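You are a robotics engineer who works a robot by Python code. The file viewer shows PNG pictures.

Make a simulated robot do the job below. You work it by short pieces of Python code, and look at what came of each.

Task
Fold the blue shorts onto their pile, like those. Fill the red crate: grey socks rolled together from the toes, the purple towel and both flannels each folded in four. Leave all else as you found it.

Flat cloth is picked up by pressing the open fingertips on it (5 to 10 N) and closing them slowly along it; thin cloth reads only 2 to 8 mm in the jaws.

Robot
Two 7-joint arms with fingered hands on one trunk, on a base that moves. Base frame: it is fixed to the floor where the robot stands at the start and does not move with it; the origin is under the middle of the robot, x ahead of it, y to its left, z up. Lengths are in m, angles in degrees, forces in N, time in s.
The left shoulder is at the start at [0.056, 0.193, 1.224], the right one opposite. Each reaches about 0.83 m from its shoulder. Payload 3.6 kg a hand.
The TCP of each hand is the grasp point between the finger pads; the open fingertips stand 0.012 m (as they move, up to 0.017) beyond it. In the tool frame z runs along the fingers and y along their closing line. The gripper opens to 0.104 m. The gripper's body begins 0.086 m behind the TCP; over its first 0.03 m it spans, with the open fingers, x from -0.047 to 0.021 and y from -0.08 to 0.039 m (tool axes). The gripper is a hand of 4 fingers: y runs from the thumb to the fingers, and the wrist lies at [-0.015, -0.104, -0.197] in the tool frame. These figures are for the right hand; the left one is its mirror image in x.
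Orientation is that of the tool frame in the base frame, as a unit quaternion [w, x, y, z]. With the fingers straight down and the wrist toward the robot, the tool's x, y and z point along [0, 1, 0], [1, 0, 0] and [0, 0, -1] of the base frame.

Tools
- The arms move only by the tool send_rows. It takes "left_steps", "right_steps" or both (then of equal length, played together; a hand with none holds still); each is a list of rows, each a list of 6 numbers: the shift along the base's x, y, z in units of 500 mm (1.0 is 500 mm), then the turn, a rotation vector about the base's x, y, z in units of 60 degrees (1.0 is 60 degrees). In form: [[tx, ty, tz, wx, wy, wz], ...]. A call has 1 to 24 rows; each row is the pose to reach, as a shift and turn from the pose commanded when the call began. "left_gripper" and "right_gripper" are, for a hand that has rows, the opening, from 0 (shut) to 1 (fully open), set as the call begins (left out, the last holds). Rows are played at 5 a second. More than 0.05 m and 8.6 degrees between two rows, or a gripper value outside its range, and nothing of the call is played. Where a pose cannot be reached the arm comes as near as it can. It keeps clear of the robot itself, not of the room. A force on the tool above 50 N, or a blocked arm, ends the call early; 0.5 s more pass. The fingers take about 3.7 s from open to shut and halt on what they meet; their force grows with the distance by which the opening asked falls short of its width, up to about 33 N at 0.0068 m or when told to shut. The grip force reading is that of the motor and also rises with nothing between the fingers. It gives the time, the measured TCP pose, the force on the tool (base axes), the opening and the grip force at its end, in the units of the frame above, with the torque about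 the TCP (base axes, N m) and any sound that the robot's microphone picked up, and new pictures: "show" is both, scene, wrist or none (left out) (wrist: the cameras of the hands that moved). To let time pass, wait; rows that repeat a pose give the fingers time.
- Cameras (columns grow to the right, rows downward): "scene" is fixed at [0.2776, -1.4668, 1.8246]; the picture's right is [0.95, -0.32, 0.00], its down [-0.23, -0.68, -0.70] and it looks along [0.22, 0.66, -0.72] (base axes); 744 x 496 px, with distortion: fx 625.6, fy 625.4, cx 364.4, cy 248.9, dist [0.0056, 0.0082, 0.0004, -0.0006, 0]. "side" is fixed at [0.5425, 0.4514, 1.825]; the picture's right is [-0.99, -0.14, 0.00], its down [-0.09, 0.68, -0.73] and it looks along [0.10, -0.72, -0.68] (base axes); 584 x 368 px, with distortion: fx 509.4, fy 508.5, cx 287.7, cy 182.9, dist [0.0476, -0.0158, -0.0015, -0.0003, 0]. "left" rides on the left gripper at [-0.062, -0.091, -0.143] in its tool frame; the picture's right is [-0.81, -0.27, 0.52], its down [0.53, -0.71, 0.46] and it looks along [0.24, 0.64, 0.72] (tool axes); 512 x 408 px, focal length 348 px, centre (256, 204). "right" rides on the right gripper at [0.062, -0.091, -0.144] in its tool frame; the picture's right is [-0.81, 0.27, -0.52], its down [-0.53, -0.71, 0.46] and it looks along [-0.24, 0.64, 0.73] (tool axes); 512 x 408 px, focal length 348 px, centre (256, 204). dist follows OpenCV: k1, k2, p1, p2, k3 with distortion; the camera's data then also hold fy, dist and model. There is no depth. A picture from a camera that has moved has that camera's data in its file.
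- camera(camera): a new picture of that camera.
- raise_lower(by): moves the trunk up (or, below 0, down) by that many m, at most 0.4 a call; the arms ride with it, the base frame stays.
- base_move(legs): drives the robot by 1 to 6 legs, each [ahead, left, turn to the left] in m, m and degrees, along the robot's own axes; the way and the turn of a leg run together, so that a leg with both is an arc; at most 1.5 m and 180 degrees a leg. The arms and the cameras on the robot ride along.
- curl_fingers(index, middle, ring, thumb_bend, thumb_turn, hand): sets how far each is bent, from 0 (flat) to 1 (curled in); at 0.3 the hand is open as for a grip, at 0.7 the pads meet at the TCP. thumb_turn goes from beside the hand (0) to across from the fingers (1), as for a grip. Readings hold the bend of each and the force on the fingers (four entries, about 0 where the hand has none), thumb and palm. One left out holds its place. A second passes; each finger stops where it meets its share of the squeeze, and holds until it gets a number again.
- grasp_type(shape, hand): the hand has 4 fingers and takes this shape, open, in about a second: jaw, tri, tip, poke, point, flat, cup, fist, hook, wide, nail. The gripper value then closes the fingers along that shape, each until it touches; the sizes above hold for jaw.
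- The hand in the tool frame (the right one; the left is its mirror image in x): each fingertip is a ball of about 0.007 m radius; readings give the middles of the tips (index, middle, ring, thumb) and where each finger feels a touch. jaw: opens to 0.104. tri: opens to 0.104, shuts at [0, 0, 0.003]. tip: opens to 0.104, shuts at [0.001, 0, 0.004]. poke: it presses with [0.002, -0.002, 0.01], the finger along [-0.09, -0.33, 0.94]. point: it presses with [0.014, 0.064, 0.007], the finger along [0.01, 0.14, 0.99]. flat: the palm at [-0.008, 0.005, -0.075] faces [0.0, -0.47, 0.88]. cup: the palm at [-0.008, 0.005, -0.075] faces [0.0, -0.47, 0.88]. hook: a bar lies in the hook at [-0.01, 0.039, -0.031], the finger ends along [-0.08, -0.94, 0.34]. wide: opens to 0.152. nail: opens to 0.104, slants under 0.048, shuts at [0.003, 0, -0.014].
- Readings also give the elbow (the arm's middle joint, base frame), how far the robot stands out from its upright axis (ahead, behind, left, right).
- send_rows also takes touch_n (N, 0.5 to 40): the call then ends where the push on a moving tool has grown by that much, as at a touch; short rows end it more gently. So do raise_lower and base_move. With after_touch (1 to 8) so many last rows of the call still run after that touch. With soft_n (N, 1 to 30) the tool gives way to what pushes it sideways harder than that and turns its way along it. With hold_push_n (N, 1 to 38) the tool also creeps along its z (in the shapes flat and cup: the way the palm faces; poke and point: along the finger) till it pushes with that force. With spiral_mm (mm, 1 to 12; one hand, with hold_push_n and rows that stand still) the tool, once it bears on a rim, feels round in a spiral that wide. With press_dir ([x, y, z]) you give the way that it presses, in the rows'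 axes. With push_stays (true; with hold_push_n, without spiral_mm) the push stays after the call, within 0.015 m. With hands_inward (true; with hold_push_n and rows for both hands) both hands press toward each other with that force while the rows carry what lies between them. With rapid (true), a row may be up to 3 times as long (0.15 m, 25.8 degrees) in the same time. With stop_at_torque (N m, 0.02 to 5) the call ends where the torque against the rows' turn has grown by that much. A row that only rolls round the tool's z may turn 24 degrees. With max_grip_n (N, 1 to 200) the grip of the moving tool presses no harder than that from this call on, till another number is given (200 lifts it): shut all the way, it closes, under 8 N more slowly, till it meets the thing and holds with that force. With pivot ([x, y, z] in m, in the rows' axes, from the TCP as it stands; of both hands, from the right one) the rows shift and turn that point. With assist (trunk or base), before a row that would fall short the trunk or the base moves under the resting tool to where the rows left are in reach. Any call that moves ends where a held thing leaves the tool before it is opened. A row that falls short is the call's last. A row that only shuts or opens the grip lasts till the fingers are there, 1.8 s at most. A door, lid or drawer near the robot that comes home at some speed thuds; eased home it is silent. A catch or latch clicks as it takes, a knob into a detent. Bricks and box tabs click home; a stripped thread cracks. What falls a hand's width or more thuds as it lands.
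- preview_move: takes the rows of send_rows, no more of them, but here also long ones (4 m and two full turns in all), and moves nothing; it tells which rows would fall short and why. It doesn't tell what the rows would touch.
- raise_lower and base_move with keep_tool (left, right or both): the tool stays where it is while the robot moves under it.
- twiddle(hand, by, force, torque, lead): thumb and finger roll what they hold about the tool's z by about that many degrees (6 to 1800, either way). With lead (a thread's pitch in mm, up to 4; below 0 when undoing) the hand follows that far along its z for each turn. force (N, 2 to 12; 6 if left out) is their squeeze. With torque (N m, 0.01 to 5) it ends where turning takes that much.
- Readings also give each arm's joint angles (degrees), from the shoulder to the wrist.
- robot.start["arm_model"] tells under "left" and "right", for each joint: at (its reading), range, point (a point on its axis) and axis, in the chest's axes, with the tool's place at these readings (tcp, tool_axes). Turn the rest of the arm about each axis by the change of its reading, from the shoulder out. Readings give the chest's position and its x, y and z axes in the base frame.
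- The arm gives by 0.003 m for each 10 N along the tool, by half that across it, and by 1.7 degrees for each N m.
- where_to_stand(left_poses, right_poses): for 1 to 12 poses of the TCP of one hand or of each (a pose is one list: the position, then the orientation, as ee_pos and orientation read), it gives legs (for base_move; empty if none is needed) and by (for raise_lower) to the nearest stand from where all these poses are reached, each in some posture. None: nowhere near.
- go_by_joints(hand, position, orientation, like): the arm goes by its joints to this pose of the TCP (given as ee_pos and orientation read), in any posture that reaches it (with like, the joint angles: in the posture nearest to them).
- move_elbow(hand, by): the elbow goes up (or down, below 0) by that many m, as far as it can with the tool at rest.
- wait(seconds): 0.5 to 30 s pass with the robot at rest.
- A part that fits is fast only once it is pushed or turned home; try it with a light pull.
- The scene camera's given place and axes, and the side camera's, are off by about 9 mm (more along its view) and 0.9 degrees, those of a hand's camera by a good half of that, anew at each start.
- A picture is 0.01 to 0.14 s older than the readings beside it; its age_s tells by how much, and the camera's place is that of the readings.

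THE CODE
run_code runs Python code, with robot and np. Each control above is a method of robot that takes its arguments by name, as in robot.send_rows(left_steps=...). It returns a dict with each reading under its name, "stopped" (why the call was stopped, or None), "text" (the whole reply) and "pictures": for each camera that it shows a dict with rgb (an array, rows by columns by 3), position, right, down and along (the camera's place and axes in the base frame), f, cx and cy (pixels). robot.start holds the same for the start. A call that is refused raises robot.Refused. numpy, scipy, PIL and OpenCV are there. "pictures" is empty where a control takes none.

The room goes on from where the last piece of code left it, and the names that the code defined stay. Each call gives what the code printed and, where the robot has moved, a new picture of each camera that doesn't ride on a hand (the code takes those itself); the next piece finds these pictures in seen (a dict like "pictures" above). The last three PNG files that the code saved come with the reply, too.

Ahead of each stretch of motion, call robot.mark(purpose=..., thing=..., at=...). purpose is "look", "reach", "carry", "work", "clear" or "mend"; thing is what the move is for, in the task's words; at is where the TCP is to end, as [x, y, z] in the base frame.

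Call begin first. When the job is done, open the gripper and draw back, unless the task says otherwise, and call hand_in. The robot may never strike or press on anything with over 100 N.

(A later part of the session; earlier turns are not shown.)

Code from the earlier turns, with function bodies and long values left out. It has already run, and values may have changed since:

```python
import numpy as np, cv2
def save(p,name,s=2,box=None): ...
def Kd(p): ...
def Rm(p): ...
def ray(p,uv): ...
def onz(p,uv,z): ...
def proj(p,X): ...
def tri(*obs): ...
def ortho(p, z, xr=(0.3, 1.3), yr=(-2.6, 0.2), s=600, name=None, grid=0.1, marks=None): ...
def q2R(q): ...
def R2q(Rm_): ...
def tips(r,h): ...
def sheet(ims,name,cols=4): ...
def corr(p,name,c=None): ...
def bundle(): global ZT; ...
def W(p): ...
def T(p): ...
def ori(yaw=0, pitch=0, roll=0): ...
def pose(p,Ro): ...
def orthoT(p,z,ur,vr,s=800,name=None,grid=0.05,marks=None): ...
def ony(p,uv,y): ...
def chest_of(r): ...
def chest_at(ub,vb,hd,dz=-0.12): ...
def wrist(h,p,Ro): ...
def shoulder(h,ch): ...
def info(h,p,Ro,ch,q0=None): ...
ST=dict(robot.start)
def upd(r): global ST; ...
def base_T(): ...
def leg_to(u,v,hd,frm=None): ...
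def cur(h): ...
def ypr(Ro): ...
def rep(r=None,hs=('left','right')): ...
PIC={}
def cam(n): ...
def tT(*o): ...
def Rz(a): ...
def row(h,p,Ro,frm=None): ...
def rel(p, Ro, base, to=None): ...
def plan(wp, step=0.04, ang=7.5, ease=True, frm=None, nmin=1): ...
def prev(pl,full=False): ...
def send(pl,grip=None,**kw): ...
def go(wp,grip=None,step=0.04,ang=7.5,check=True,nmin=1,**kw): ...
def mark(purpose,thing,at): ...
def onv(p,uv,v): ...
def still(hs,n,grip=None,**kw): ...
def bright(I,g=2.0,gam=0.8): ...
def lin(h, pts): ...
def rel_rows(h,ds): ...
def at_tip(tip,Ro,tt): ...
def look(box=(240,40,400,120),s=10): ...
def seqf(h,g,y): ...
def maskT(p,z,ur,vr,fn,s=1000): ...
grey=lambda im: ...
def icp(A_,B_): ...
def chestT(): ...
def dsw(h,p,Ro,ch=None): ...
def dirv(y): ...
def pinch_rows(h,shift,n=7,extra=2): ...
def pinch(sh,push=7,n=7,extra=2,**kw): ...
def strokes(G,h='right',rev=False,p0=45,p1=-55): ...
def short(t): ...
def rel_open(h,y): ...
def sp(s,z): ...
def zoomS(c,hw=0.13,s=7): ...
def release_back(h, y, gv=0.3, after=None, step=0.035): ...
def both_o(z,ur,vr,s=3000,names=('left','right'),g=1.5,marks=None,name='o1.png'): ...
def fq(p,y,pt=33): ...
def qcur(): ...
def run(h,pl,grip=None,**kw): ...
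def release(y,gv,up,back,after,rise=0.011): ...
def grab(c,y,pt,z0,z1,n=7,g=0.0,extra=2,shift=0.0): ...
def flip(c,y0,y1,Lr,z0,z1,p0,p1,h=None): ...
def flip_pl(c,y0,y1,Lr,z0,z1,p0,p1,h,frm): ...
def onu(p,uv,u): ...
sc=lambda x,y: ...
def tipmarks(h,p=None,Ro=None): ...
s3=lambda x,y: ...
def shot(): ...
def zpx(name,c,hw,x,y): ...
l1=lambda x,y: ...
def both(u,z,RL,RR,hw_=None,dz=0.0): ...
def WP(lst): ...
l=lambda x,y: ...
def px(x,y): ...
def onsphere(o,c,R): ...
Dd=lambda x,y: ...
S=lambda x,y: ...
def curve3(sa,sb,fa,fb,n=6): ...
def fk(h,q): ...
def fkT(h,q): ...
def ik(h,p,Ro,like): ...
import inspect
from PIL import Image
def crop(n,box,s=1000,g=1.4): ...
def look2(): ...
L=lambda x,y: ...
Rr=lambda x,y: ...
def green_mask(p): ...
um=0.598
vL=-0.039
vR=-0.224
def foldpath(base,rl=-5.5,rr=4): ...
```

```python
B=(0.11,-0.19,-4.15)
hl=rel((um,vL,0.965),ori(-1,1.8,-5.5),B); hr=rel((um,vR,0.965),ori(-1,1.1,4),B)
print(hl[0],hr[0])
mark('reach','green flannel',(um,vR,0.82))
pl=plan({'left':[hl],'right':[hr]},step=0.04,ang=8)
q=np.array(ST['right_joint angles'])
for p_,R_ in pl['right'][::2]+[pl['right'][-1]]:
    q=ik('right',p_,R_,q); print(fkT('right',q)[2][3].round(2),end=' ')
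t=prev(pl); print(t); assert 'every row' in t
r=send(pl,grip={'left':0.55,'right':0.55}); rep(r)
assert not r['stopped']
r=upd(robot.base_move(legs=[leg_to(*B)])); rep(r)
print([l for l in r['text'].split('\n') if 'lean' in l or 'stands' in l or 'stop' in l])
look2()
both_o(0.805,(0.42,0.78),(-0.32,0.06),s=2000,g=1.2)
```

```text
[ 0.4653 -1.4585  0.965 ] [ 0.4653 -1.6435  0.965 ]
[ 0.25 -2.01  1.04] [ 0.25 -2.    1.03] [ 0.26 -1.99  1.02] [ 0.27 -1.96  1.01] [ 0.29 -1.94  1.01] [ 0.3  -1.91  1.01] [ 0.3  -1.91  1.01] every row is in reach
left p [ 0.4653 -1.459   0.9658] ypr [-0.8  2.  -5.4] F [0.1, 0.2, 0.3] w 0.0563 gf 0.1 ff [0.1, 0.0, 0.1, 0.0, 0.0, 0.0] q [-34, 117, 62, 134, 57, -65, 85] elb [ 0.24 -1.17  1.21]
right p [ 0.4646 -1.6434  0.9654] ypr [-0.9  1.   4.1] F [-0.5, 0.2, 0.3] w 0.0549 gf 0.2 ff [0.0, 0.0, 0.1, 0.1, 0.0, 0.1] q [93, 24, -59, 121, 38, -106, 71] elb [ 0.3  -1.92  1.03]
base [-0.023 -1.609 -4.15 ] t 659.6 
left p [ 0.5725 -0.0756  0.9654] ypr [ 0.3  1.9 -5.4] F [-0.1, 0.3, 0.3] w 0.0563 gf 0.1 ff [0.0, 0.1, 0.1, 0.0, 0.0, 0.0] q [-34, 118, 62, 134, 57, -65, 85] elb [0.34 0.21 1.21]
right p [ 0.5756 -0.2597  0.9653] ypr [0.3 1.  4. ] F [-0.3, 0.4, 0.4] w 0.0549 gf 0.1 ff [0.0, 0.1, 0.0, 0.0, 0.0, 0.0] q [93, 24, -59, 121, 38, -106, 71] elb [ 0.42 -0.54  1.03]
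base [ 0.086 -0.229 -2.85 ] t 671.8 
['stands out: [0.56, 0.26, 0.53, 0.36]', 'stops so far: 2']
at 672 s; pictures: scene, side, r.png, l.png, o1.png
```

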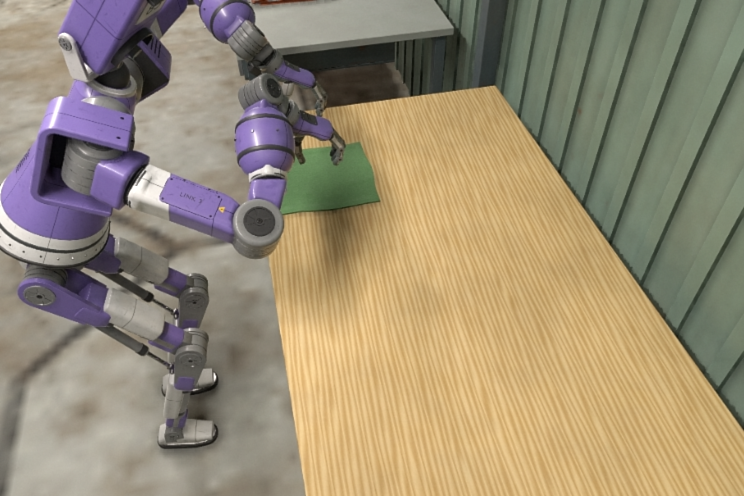

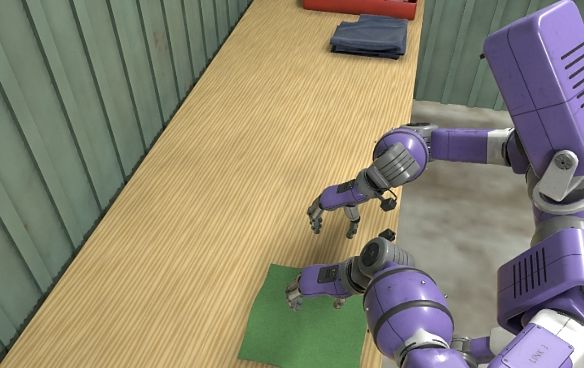

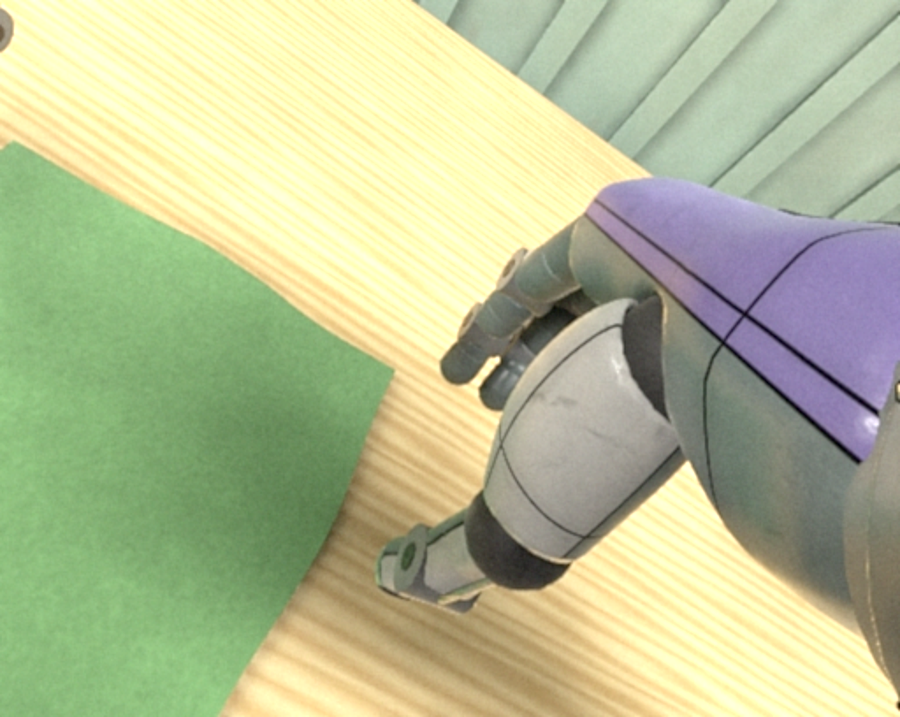

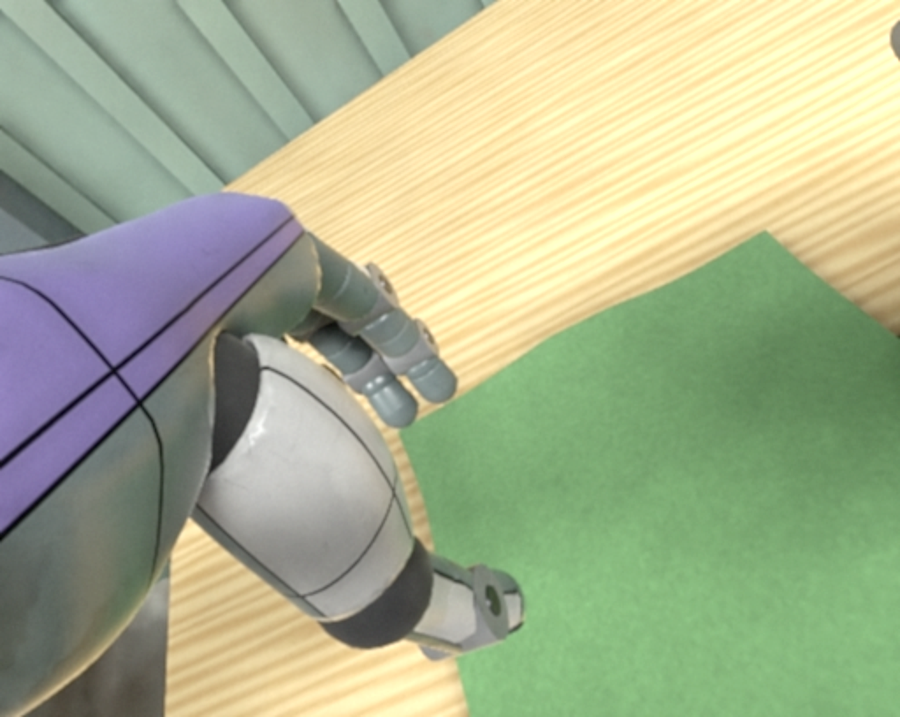

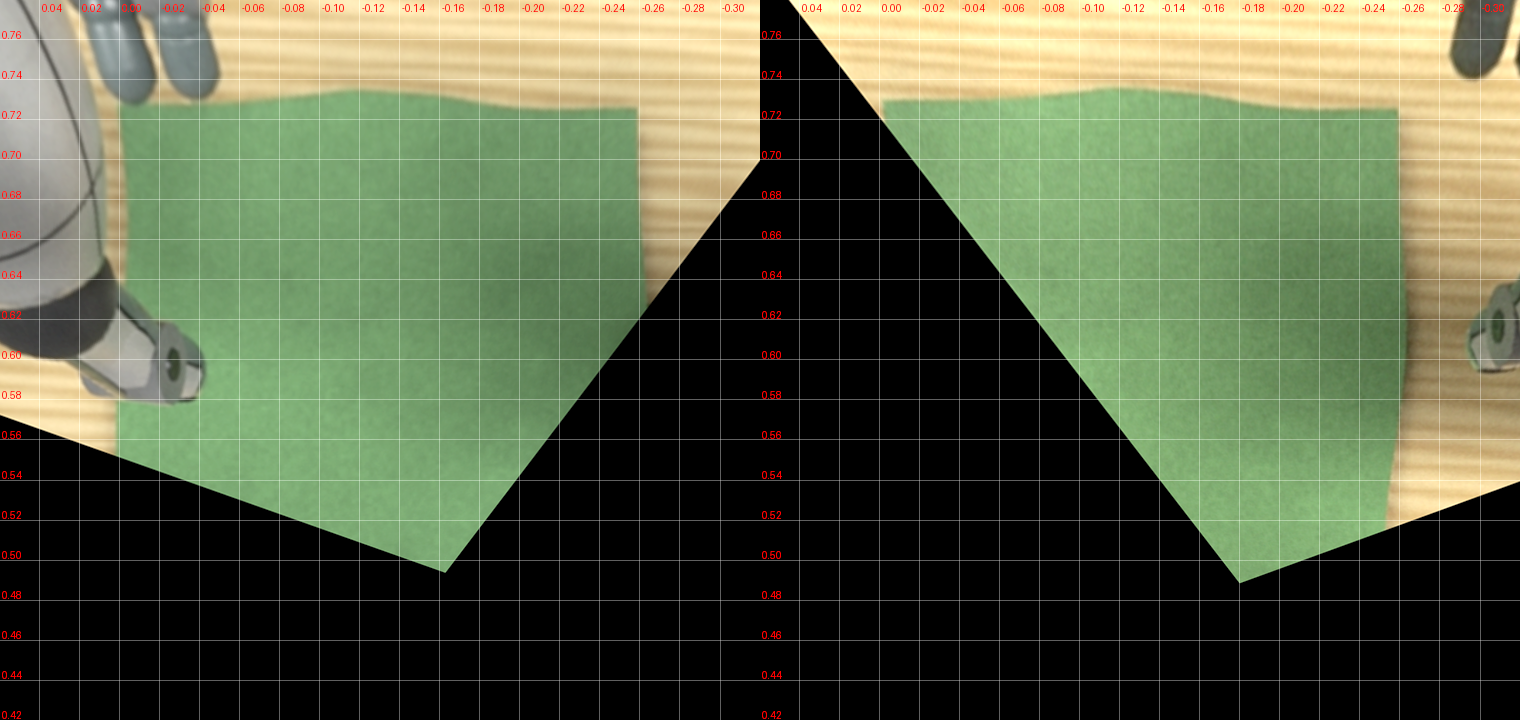

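```python
uL,uR=0.599,0.595; vL,vR=-0.039,-0.224
seq=[(0,0.8195,None),(0.003,0.925,0),(0.02,0.908,0),(0.055,0.897,-1),(0.095,0.877,-5),(0.13,0.85,-11),(0.152,0.825,-16),(0.186,0.869,-1),(0.178,0.893,3)]
fp={'left':[((uL+a,vL,z),ori(-1,1.8 if pt is None else pt,-5.5)) for a,z,pt in seq],'right':[((uR+a,vR,z),ori(-1,1.1 if pt is None else pt,4)) for a,z,pt in seq]}
print([round(dsw('left',np.array(a),b),3) for a,b in fp['left']],[round(dsw('right',np.array(a),b),3) for a,b in fp['right']])
t=prev(plan(fp,step=0.04,ang=8)); print(t); assert 'every row' in t
mark('reach','green flannel',(uR,vR,0.8165))
r=go({'left':[((uL,vL,0.87),ori(-1,1.8,-5.5)),fp['left'][0]],'right':[((uR,vR,0.87),ori(-1,1.1,4)),fp['right'][0]]},step=0.03)
look2()
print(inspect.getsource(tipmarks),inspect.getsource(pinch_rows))
print(tipmarks('left'),tipmarks('right'))
```

```text
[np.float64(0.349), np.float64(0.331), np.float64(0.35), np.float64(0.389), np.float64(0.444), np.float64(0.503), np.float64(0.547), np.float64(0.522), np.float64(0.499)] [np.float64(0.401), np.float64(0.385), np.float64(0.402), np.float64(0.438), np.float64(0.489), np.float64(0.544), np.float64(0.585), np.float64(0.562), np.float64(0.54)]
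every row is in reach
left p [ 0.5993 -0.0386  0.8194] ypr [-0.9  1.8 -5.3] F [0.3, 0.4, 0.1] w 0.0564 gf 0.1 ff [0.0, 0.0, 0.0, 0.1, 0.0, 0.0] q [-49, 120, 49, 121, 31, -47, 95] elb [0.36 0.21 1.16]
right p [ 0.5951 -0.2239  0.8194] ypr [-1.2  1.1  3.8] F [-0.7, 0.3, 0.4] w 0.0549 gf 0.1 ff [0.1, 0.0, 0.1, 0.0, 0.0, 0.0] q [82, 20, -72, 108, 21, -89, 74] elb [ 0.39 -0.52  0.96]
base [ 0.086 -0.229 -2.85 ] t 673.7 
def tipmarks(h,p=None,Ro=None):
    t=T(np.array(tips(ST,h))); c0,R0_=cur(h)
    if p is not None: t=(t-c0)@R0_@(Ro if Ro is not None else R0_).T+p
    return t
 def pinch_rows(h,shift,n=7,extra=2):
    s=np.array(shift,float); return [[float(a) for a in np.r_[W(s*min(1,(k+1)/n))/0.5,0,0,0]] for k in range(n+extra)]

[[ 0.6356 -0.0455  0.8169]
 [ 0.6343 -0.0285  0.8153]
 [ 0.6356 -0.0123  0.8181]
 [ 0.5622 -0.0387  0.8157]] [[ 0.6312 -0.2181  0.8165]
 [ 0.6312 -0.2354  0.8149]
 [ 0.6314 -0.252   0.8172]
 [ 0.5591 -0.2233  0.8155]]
at 674 s; pictures: scene, side, r.png, l.png
```

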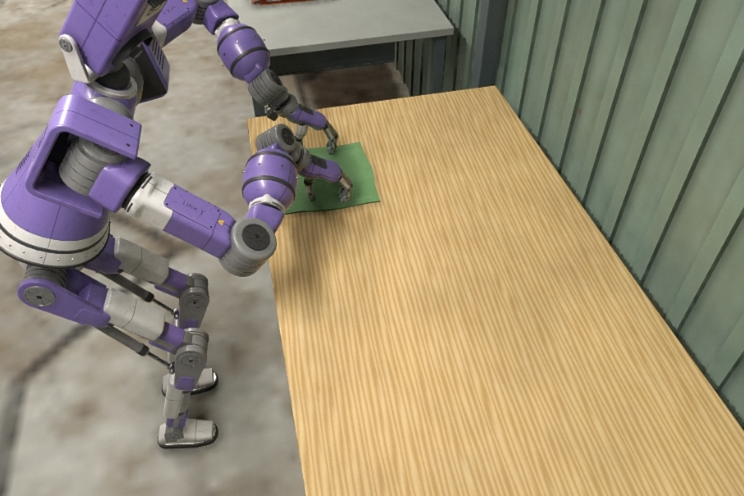

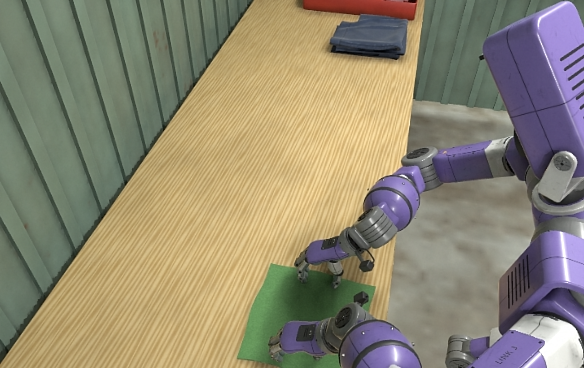

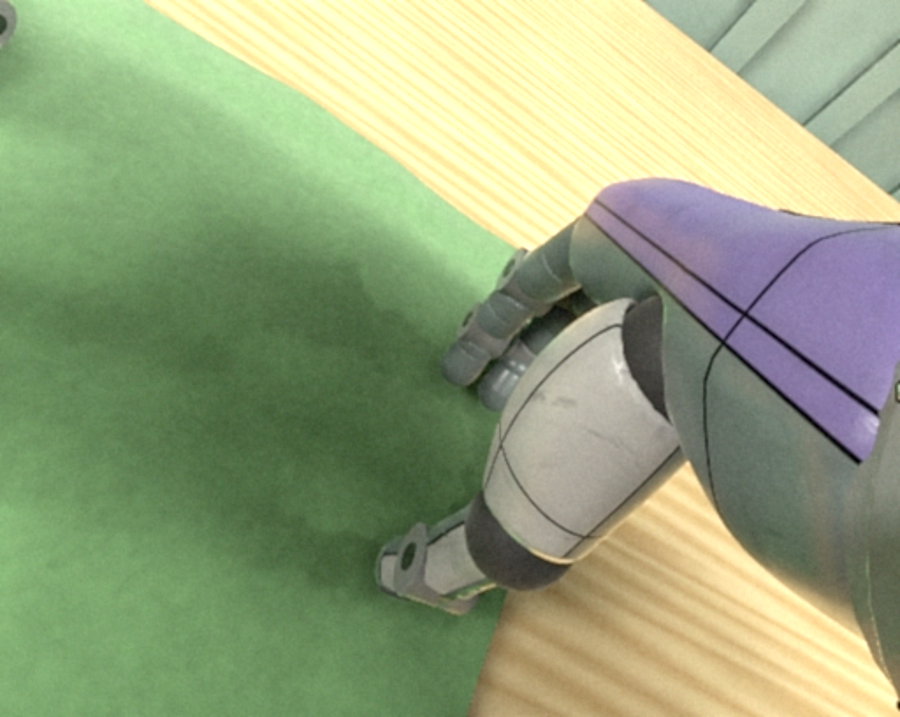

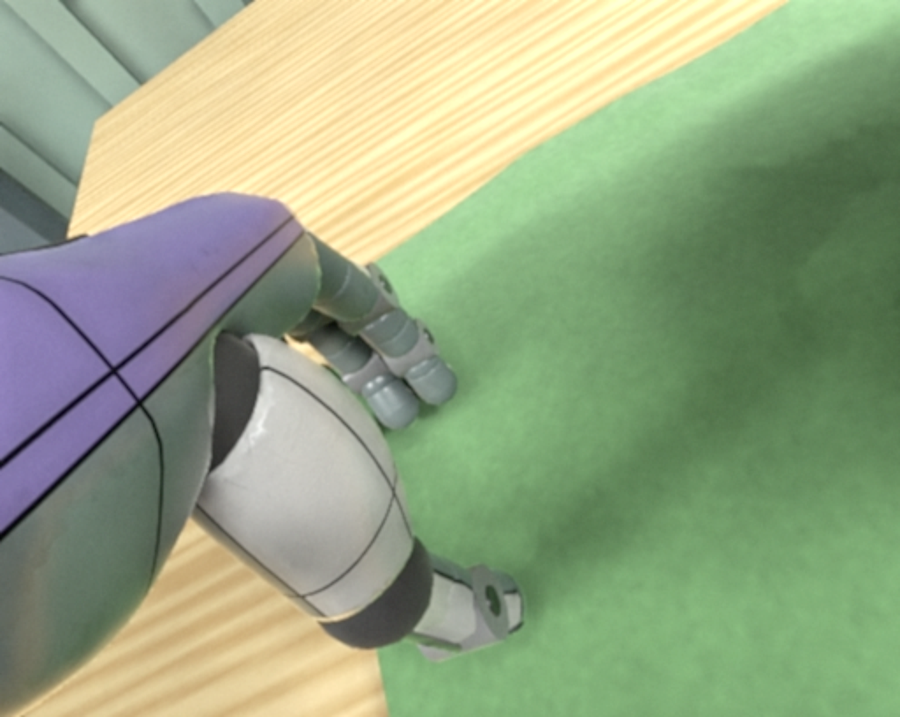

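```python
mark('work','green flannel',(uR,vR,0.815))
pl={'left':[(np.array((uL,vL,z)),ori(-1,1.8,-5.5)) for z in (0.8185,0.8175,0.8165)],'right':[(np.array((uR,vR,z)),ori(-1,1.1,4)) for z in (0.8185,0.8175,0.8165)]}
r=send(pl,hold_push_n=8); rep(r)
assert not r['stopped']
r=pinch({'left':np.zeros(3),'right':np.zeros(3)},push=8,n=10,extra=2)
look2()
```

```text
left p [ 0.5994 -0.0404  0.8148] ypr [-0.9  1.8 -5.7] F [0.1, 2.1, 8.6] w 0.0568 gf 0.0 ff [0.1, 0.0, 0.1, 0.0, 0.0, 0.1] q [-50, 120, 49, 120, 30, -46, 95] elb [0.36 0.21 1.16]
right p [ 0.5957 -0.2236  0.8141] ypr [-0.6  1.4  4.6] F [-1.2, -0.5, 10.1] w 0.0554 gf 0.0 ff [0.0, 0.0, 0.1, 0.0, 0.1, 0.0] q [81, 20, -72, 108, 20, -87, 74] elb [ 0.39 -0.52  0.96]
base [ 0.086 -0.229 -2.85 ] t 674.5 
left p [ 0.5992 -0.0413  0.8155] ypr [-1.   1.9 -6.1] F [0.4, -1.2, 8.3] w 0.0 gf 32.6 ff [0.0, 0.0, 0.0, 0.1, 0.1, 0.0] q [-50, 120, 49, 120, 30, -46, 96] elb [0.36 0.21 1.16]
right p [ 0.5953 -0.2228  0.8143] ypr [-0.5  1.5  4.5] F [-0.5, 1.2, 8.2] w 0.0 gf 33.2 ff [0.0, 0.0, 0.0, 0.0, 0.1, 0.0] q [81, 20, -72, 108, 20, -88, 74] elb [ 0.39 -0.52  0.96]
base [ 0.086 -0.229 -2.85 ] t 679.9
at 680 s; pictures: scene, side, r.png, l.png
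```

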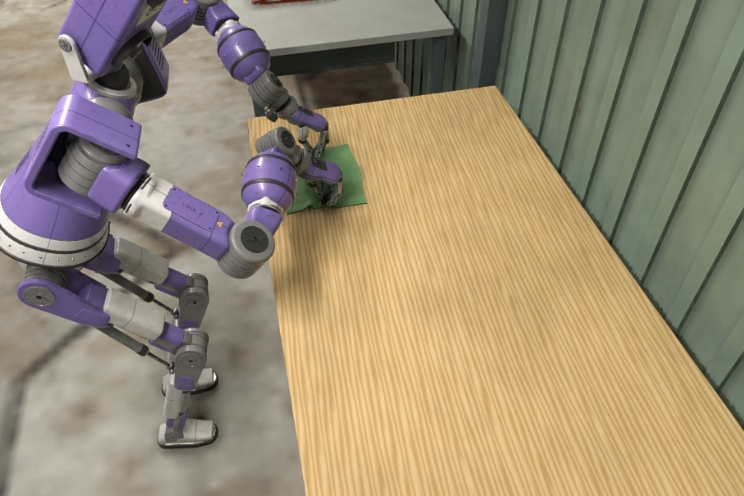

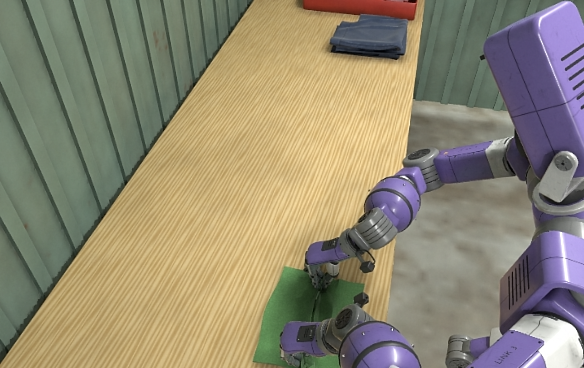

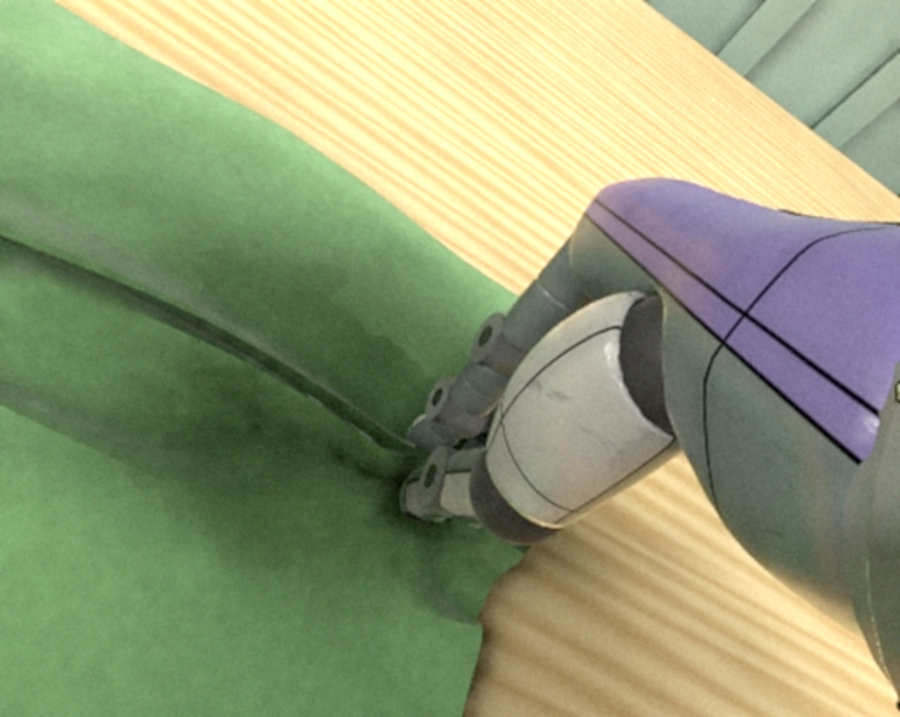

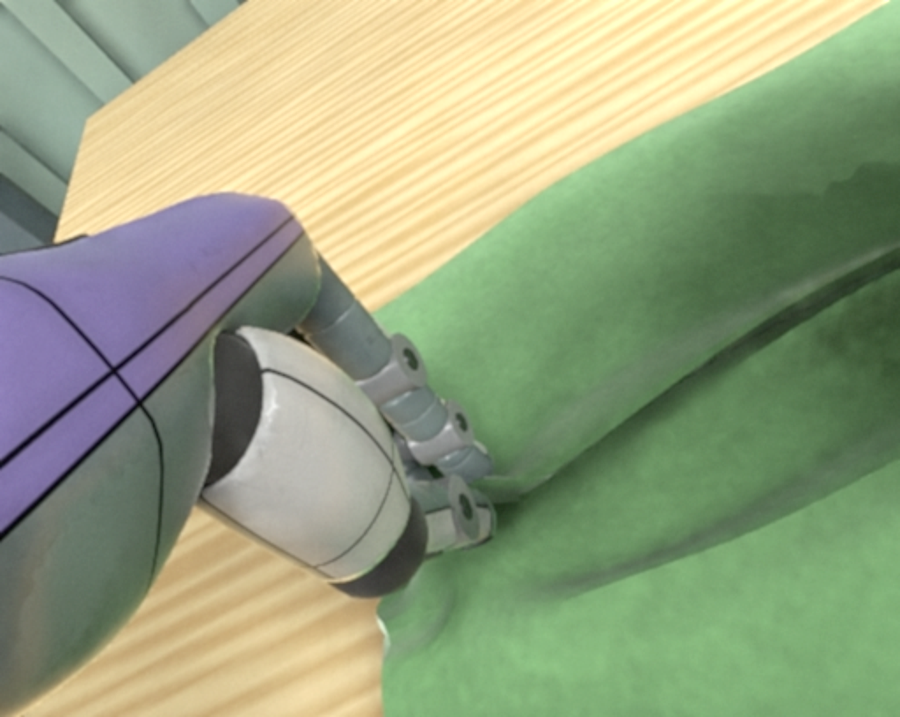

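```python
pL,RL=cur('left'); pR,RR=cur('right')
mark('work','green flannel',(uR,vR,0.932))
zs=[0.003,0.008,0.016,0.028,0.044,0.062,0.08,0.096,0.108,0.116]
pl={'left':[(pL+[0,0.002*z/0.116,z],RL) for z in zs],'right':[(pR+[0,-0.001*z/0.116,z],RR) for z in zs]}
t=prev(pl); assert 'every row' in t,t
r=send(pl); rep(r)
look2(); zoomS((0.60,-0.13,0.87),0.2)
```

```text
left p [ 0.5985 -0.0379  0.9276] ypr [-0.9  1.7 -5.8] F [-0.1, -1.0, 0.0] w 0.0 gf 33.0 ff [0.0, 0.1, 0.0, 0.0, 0.0, 0.0] q [-30, 116, 49, 127, 54, -52, 80] elb [0.33 0.22 1.21]
right p [ 0.595  -0.224   0.9261] ypr [-0.7  1.2  4.3] F [-0.6, 1.7, 0.4] w 0.0 gf 33.0 ff [0.0, 0.1, 0.0, 0.0, 0.0, 0.0] q [90, 18, -64, 114, 31, -102, 72] elb [ 0.42 -0.51  1.01]
base [ 0.086 -0.229 -2.85 ] t 682.4
at 684 s; pictures: scene, side, r.png, l.png, zoom.png
```

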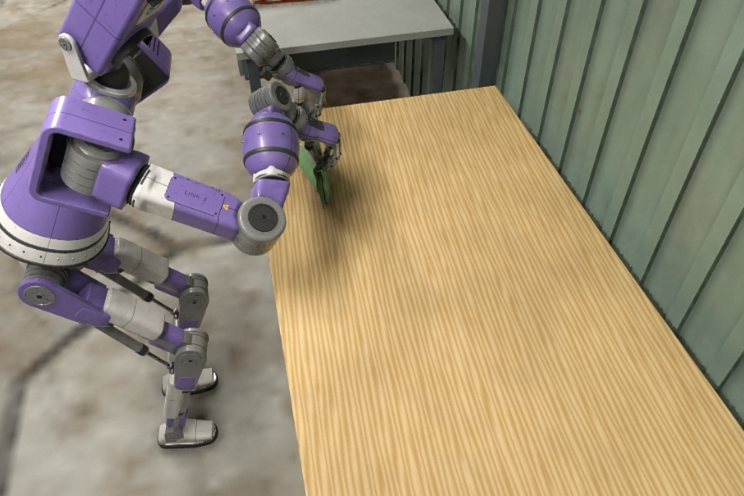

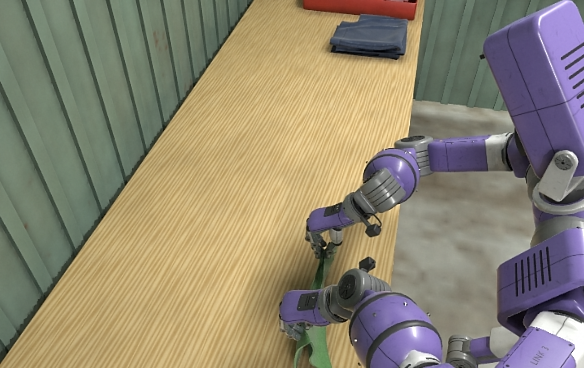

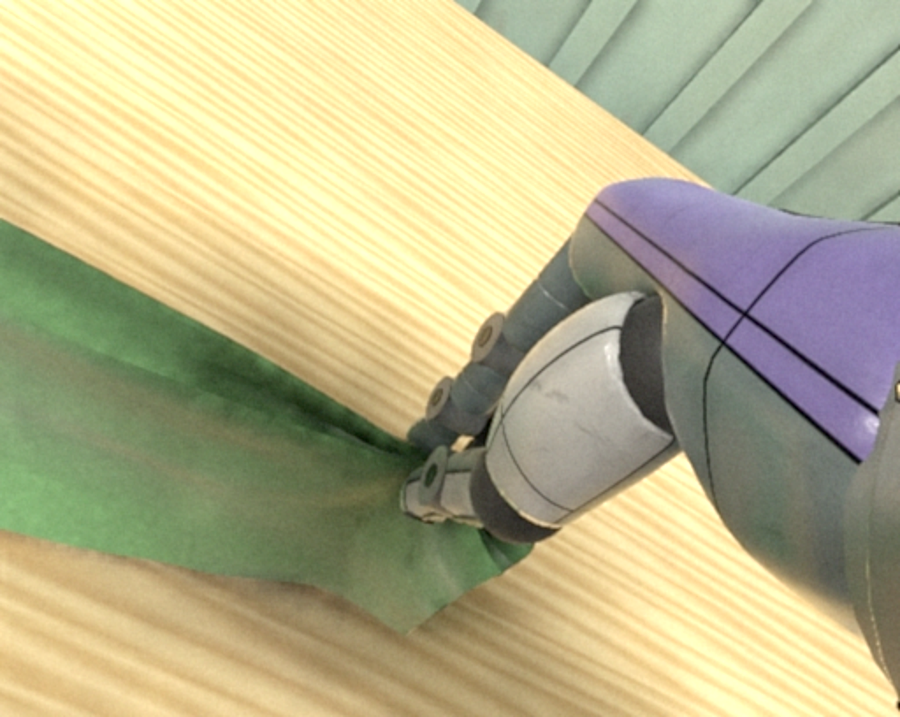

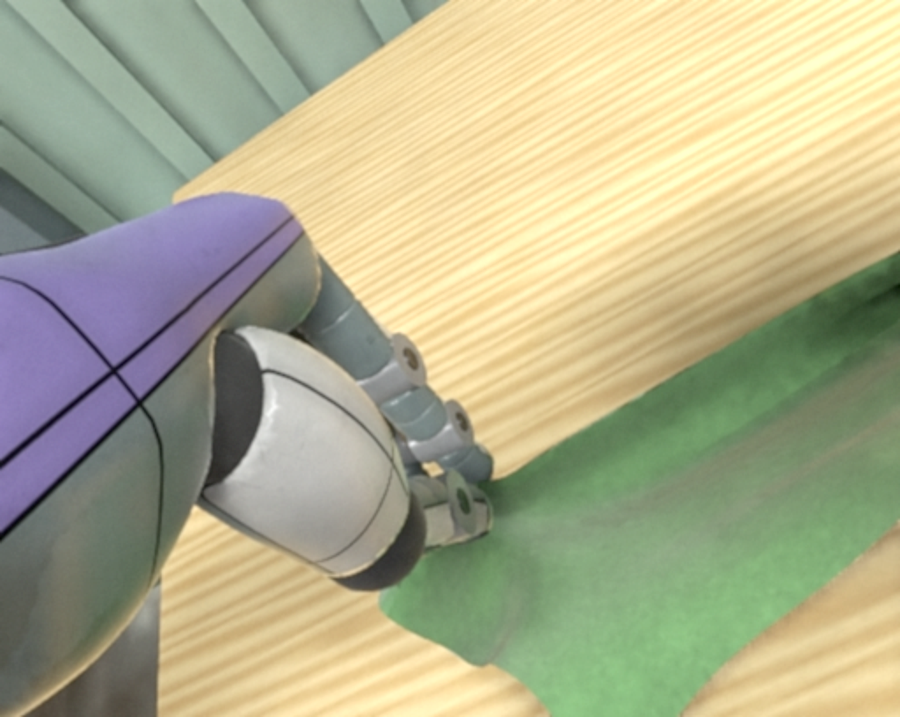

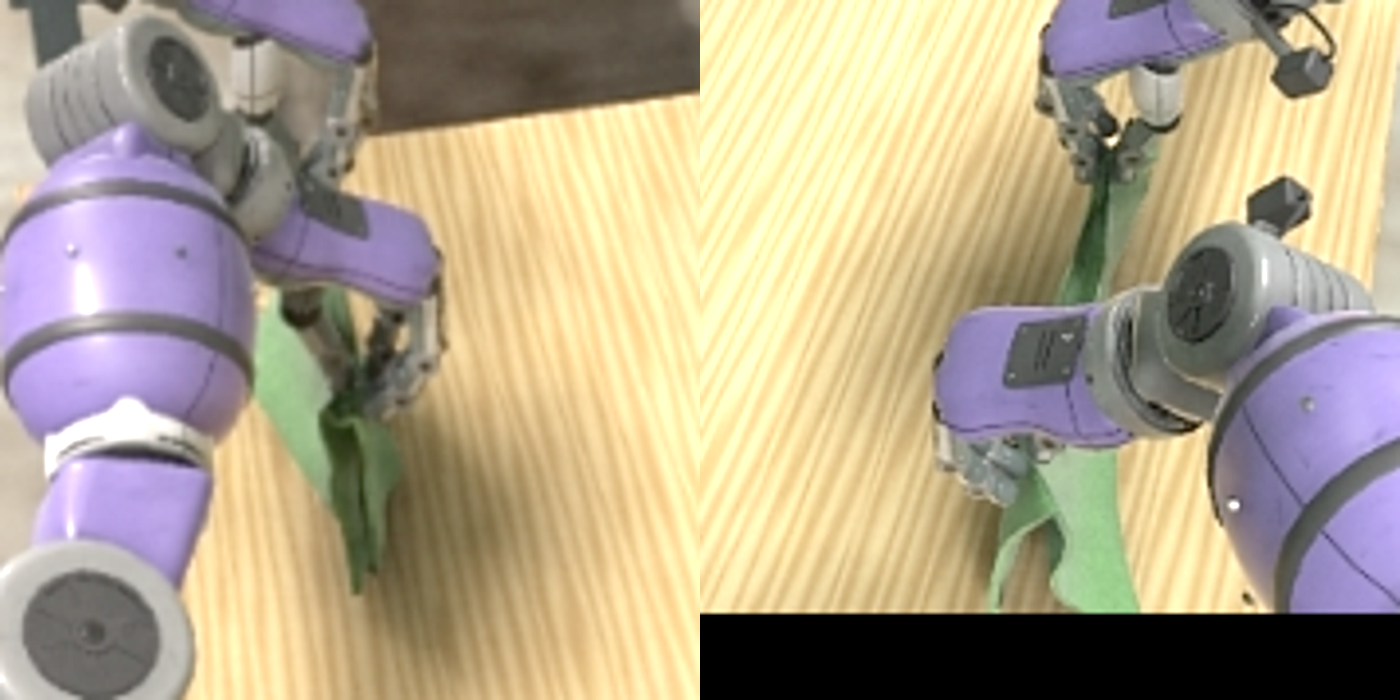

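```python
c=(0.60,-0.13,0.87)
ps=PIC['scene']; pr=PIC['right']; pl_=PIC['left']
def zp(n,x,y,c,hw):
    im=PIC[n]; a=proj(im,W(c)); kk=int(hw*im['f']/np.linalg.norm(W(c)-im['position']))
    return (int(a[0])-kk+x*2*kk/700-0.5,int(a[1])-kk+y*2*kk/700-0.5)
print('near right corner',tT((pr,px(405,632)),(ps,zp('scene',358,595,c,0.2))))
print('far right corner on v',onv(ps,zp('scene',372,575,c,0.2),-0.255))
for x,y in [(0,532),(150,565),(300,583)]: print('hem R',T(onz(pr,px(x,y),0.805)).round(3),T(onz(pr,px(x,y),0.82)).round(3))
for x,y in [(899,522),(750,635),(682,715)]: print('hem L',T(onz(pl_,px(x,y),0.805)).round(3),T(onz(pl_,px(x,y),0.82)).round(3))
pd=PIC['side']
for x,y in [(293,605),(300,545),(352,585),(438,610)]: print('side',onv(pd,zp('side',x,y,c,0.2),-0.003).round(3))
```

```text
near right corner (array([ 0.5777, -0.2669,  0.8152]), [[-1.5, 5.6], [1.4, -0.7]])
far right corner on v [ 0.5839 -0.255   0.8159]
hem R [ 0.557 -0.11   0.805] [ 0.553 -0.113  0.82 ]
hem R [ 0.567 -0.161  0.805] [ 0.563 -0.162  0.82 ]
hem R [ 0.585 -0.218  0.805] [ 0.58  -0.216  0.82 ]
hem L [ 0.567 -0.16   0.805] [ 0.563 -0.156  0.82 ]
hem L [ 0.554 -0.093  0.805] [ 0.551 -0.092  0.82 ]
hem L [ 0.54  -0.057  0.805] [ 0.538 -0.058  0.82 ]
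side [ 0.604 -0.003  0.824]
side [ 0.6   -0.003  0.886]
side [ 0.573 -0.003  0.858]
side [ 0.529 -0.003  0.853]
at 684 s; pictures: none, as the robot has not moved
```

```python
mark('work','green flannel',(uR+0.152,vR,0.825))
seq=[(0.006,0.92,0),(0.022,0.906,0),(0.055,0.896,-1),(0.095,0.877,-5),(0.13,0.85,-11),(0.152,0.826,-16)]
fp={'left':[((uL+a,-0.038,z),ori(-1,pt,-5.5)) for a,z,pt in seq],'right':[((uR+a,vR,z),ori(-1,pt,4)) for a,z,pt in seq]}
r=go(fp,step=0.018,ang=5)
look2(); zoomS((0.70,-0.13,0.82),0.2)
```

```text
left p [ 0.7513 -0.0377  0.8255] ypr [ -1.4 -15.8  -5.7] F [-0.2, -1.3, 0.1] w 0.0 gf 32.8 ff [0.0, 0.1, 0.0, 0.0, 0.0, 0.1] q [-57, 147, 60, 61, 101, -46, 29] elb [0.45 0.09 1.14]
right p [ 0.747  -0.224   0.8258] ypr [ -1.2 -16.2   3.7] F [-0.8, 1.5, 0.1] w 0.0 gf 32.6 ff [0.0, 0.0, 0.0, 0.0, 0.1, 0.1] q [100, -4, -64, 39, 47, -72, 38] elb [ 0.45 -0.4   1.05]
base [ 0.086 -0.229 -2.85 ] t 687.0
at 687 s; pictures: scene, side, r.png, l.png, zoom.png
```

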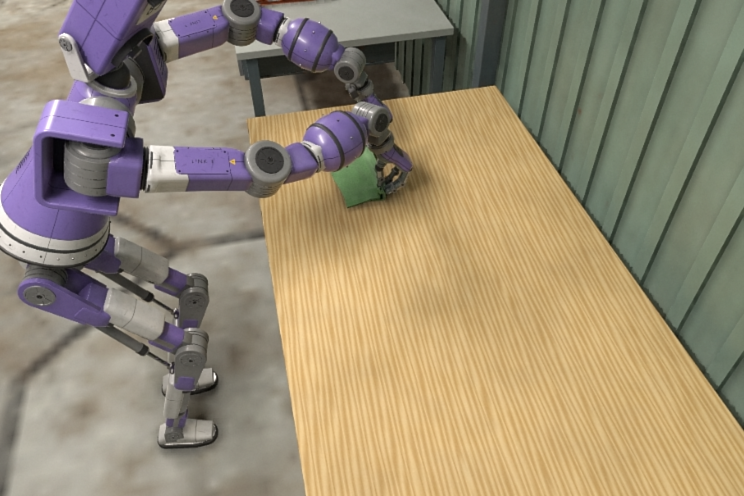

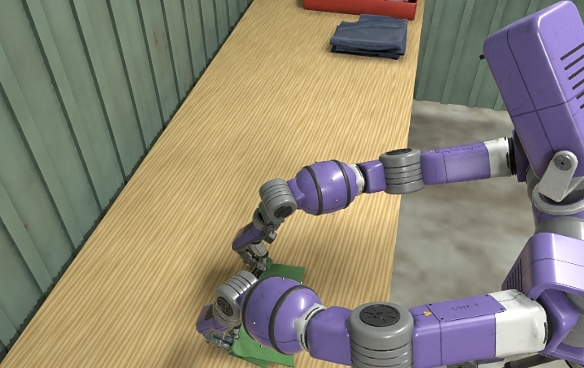

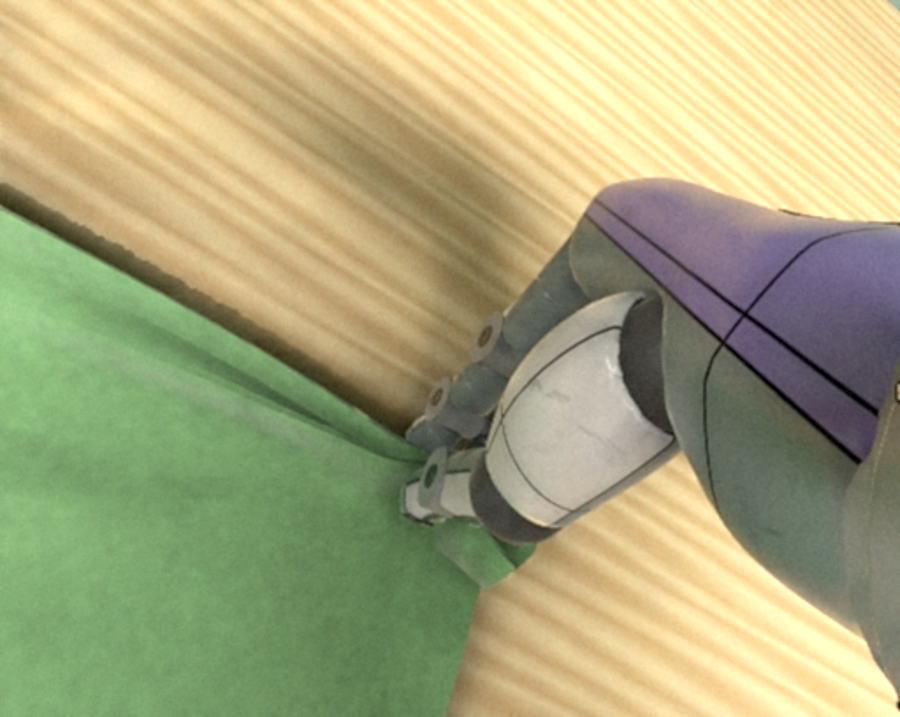

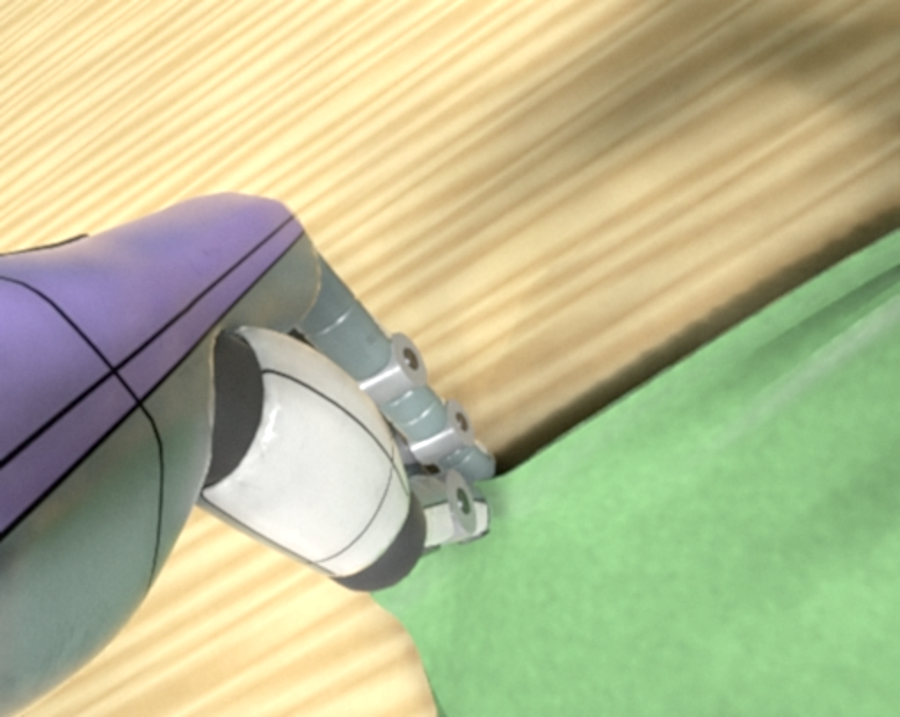

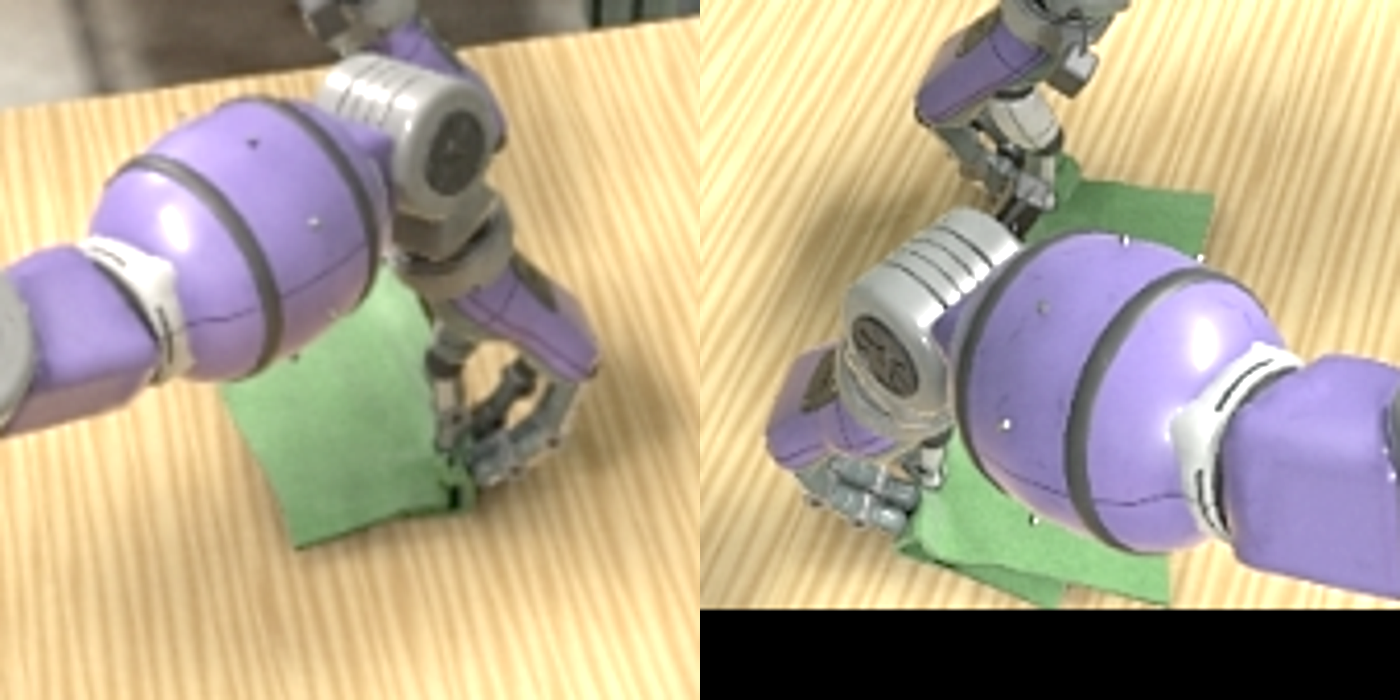

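```python
both_o(0.808,(0.56,0.82),(-0.32,0.06),s=2200,names=('scene','side'),g=1.2)
bright(Image.fromarray(PIC['side']['rgb']).crop((200,318,320,368)).resize((1440,600),Image.LANCZOS),1.2).save('s.png')
bright(Image.fromarray(PIC['scene']['rgb']).crop((325,165,405,220)).resize((1120,770),Image.LANCZOS),1.2).save('s2.png')
```

```text
at 687 s; pictures: o1.png, s.png, s2.png
```

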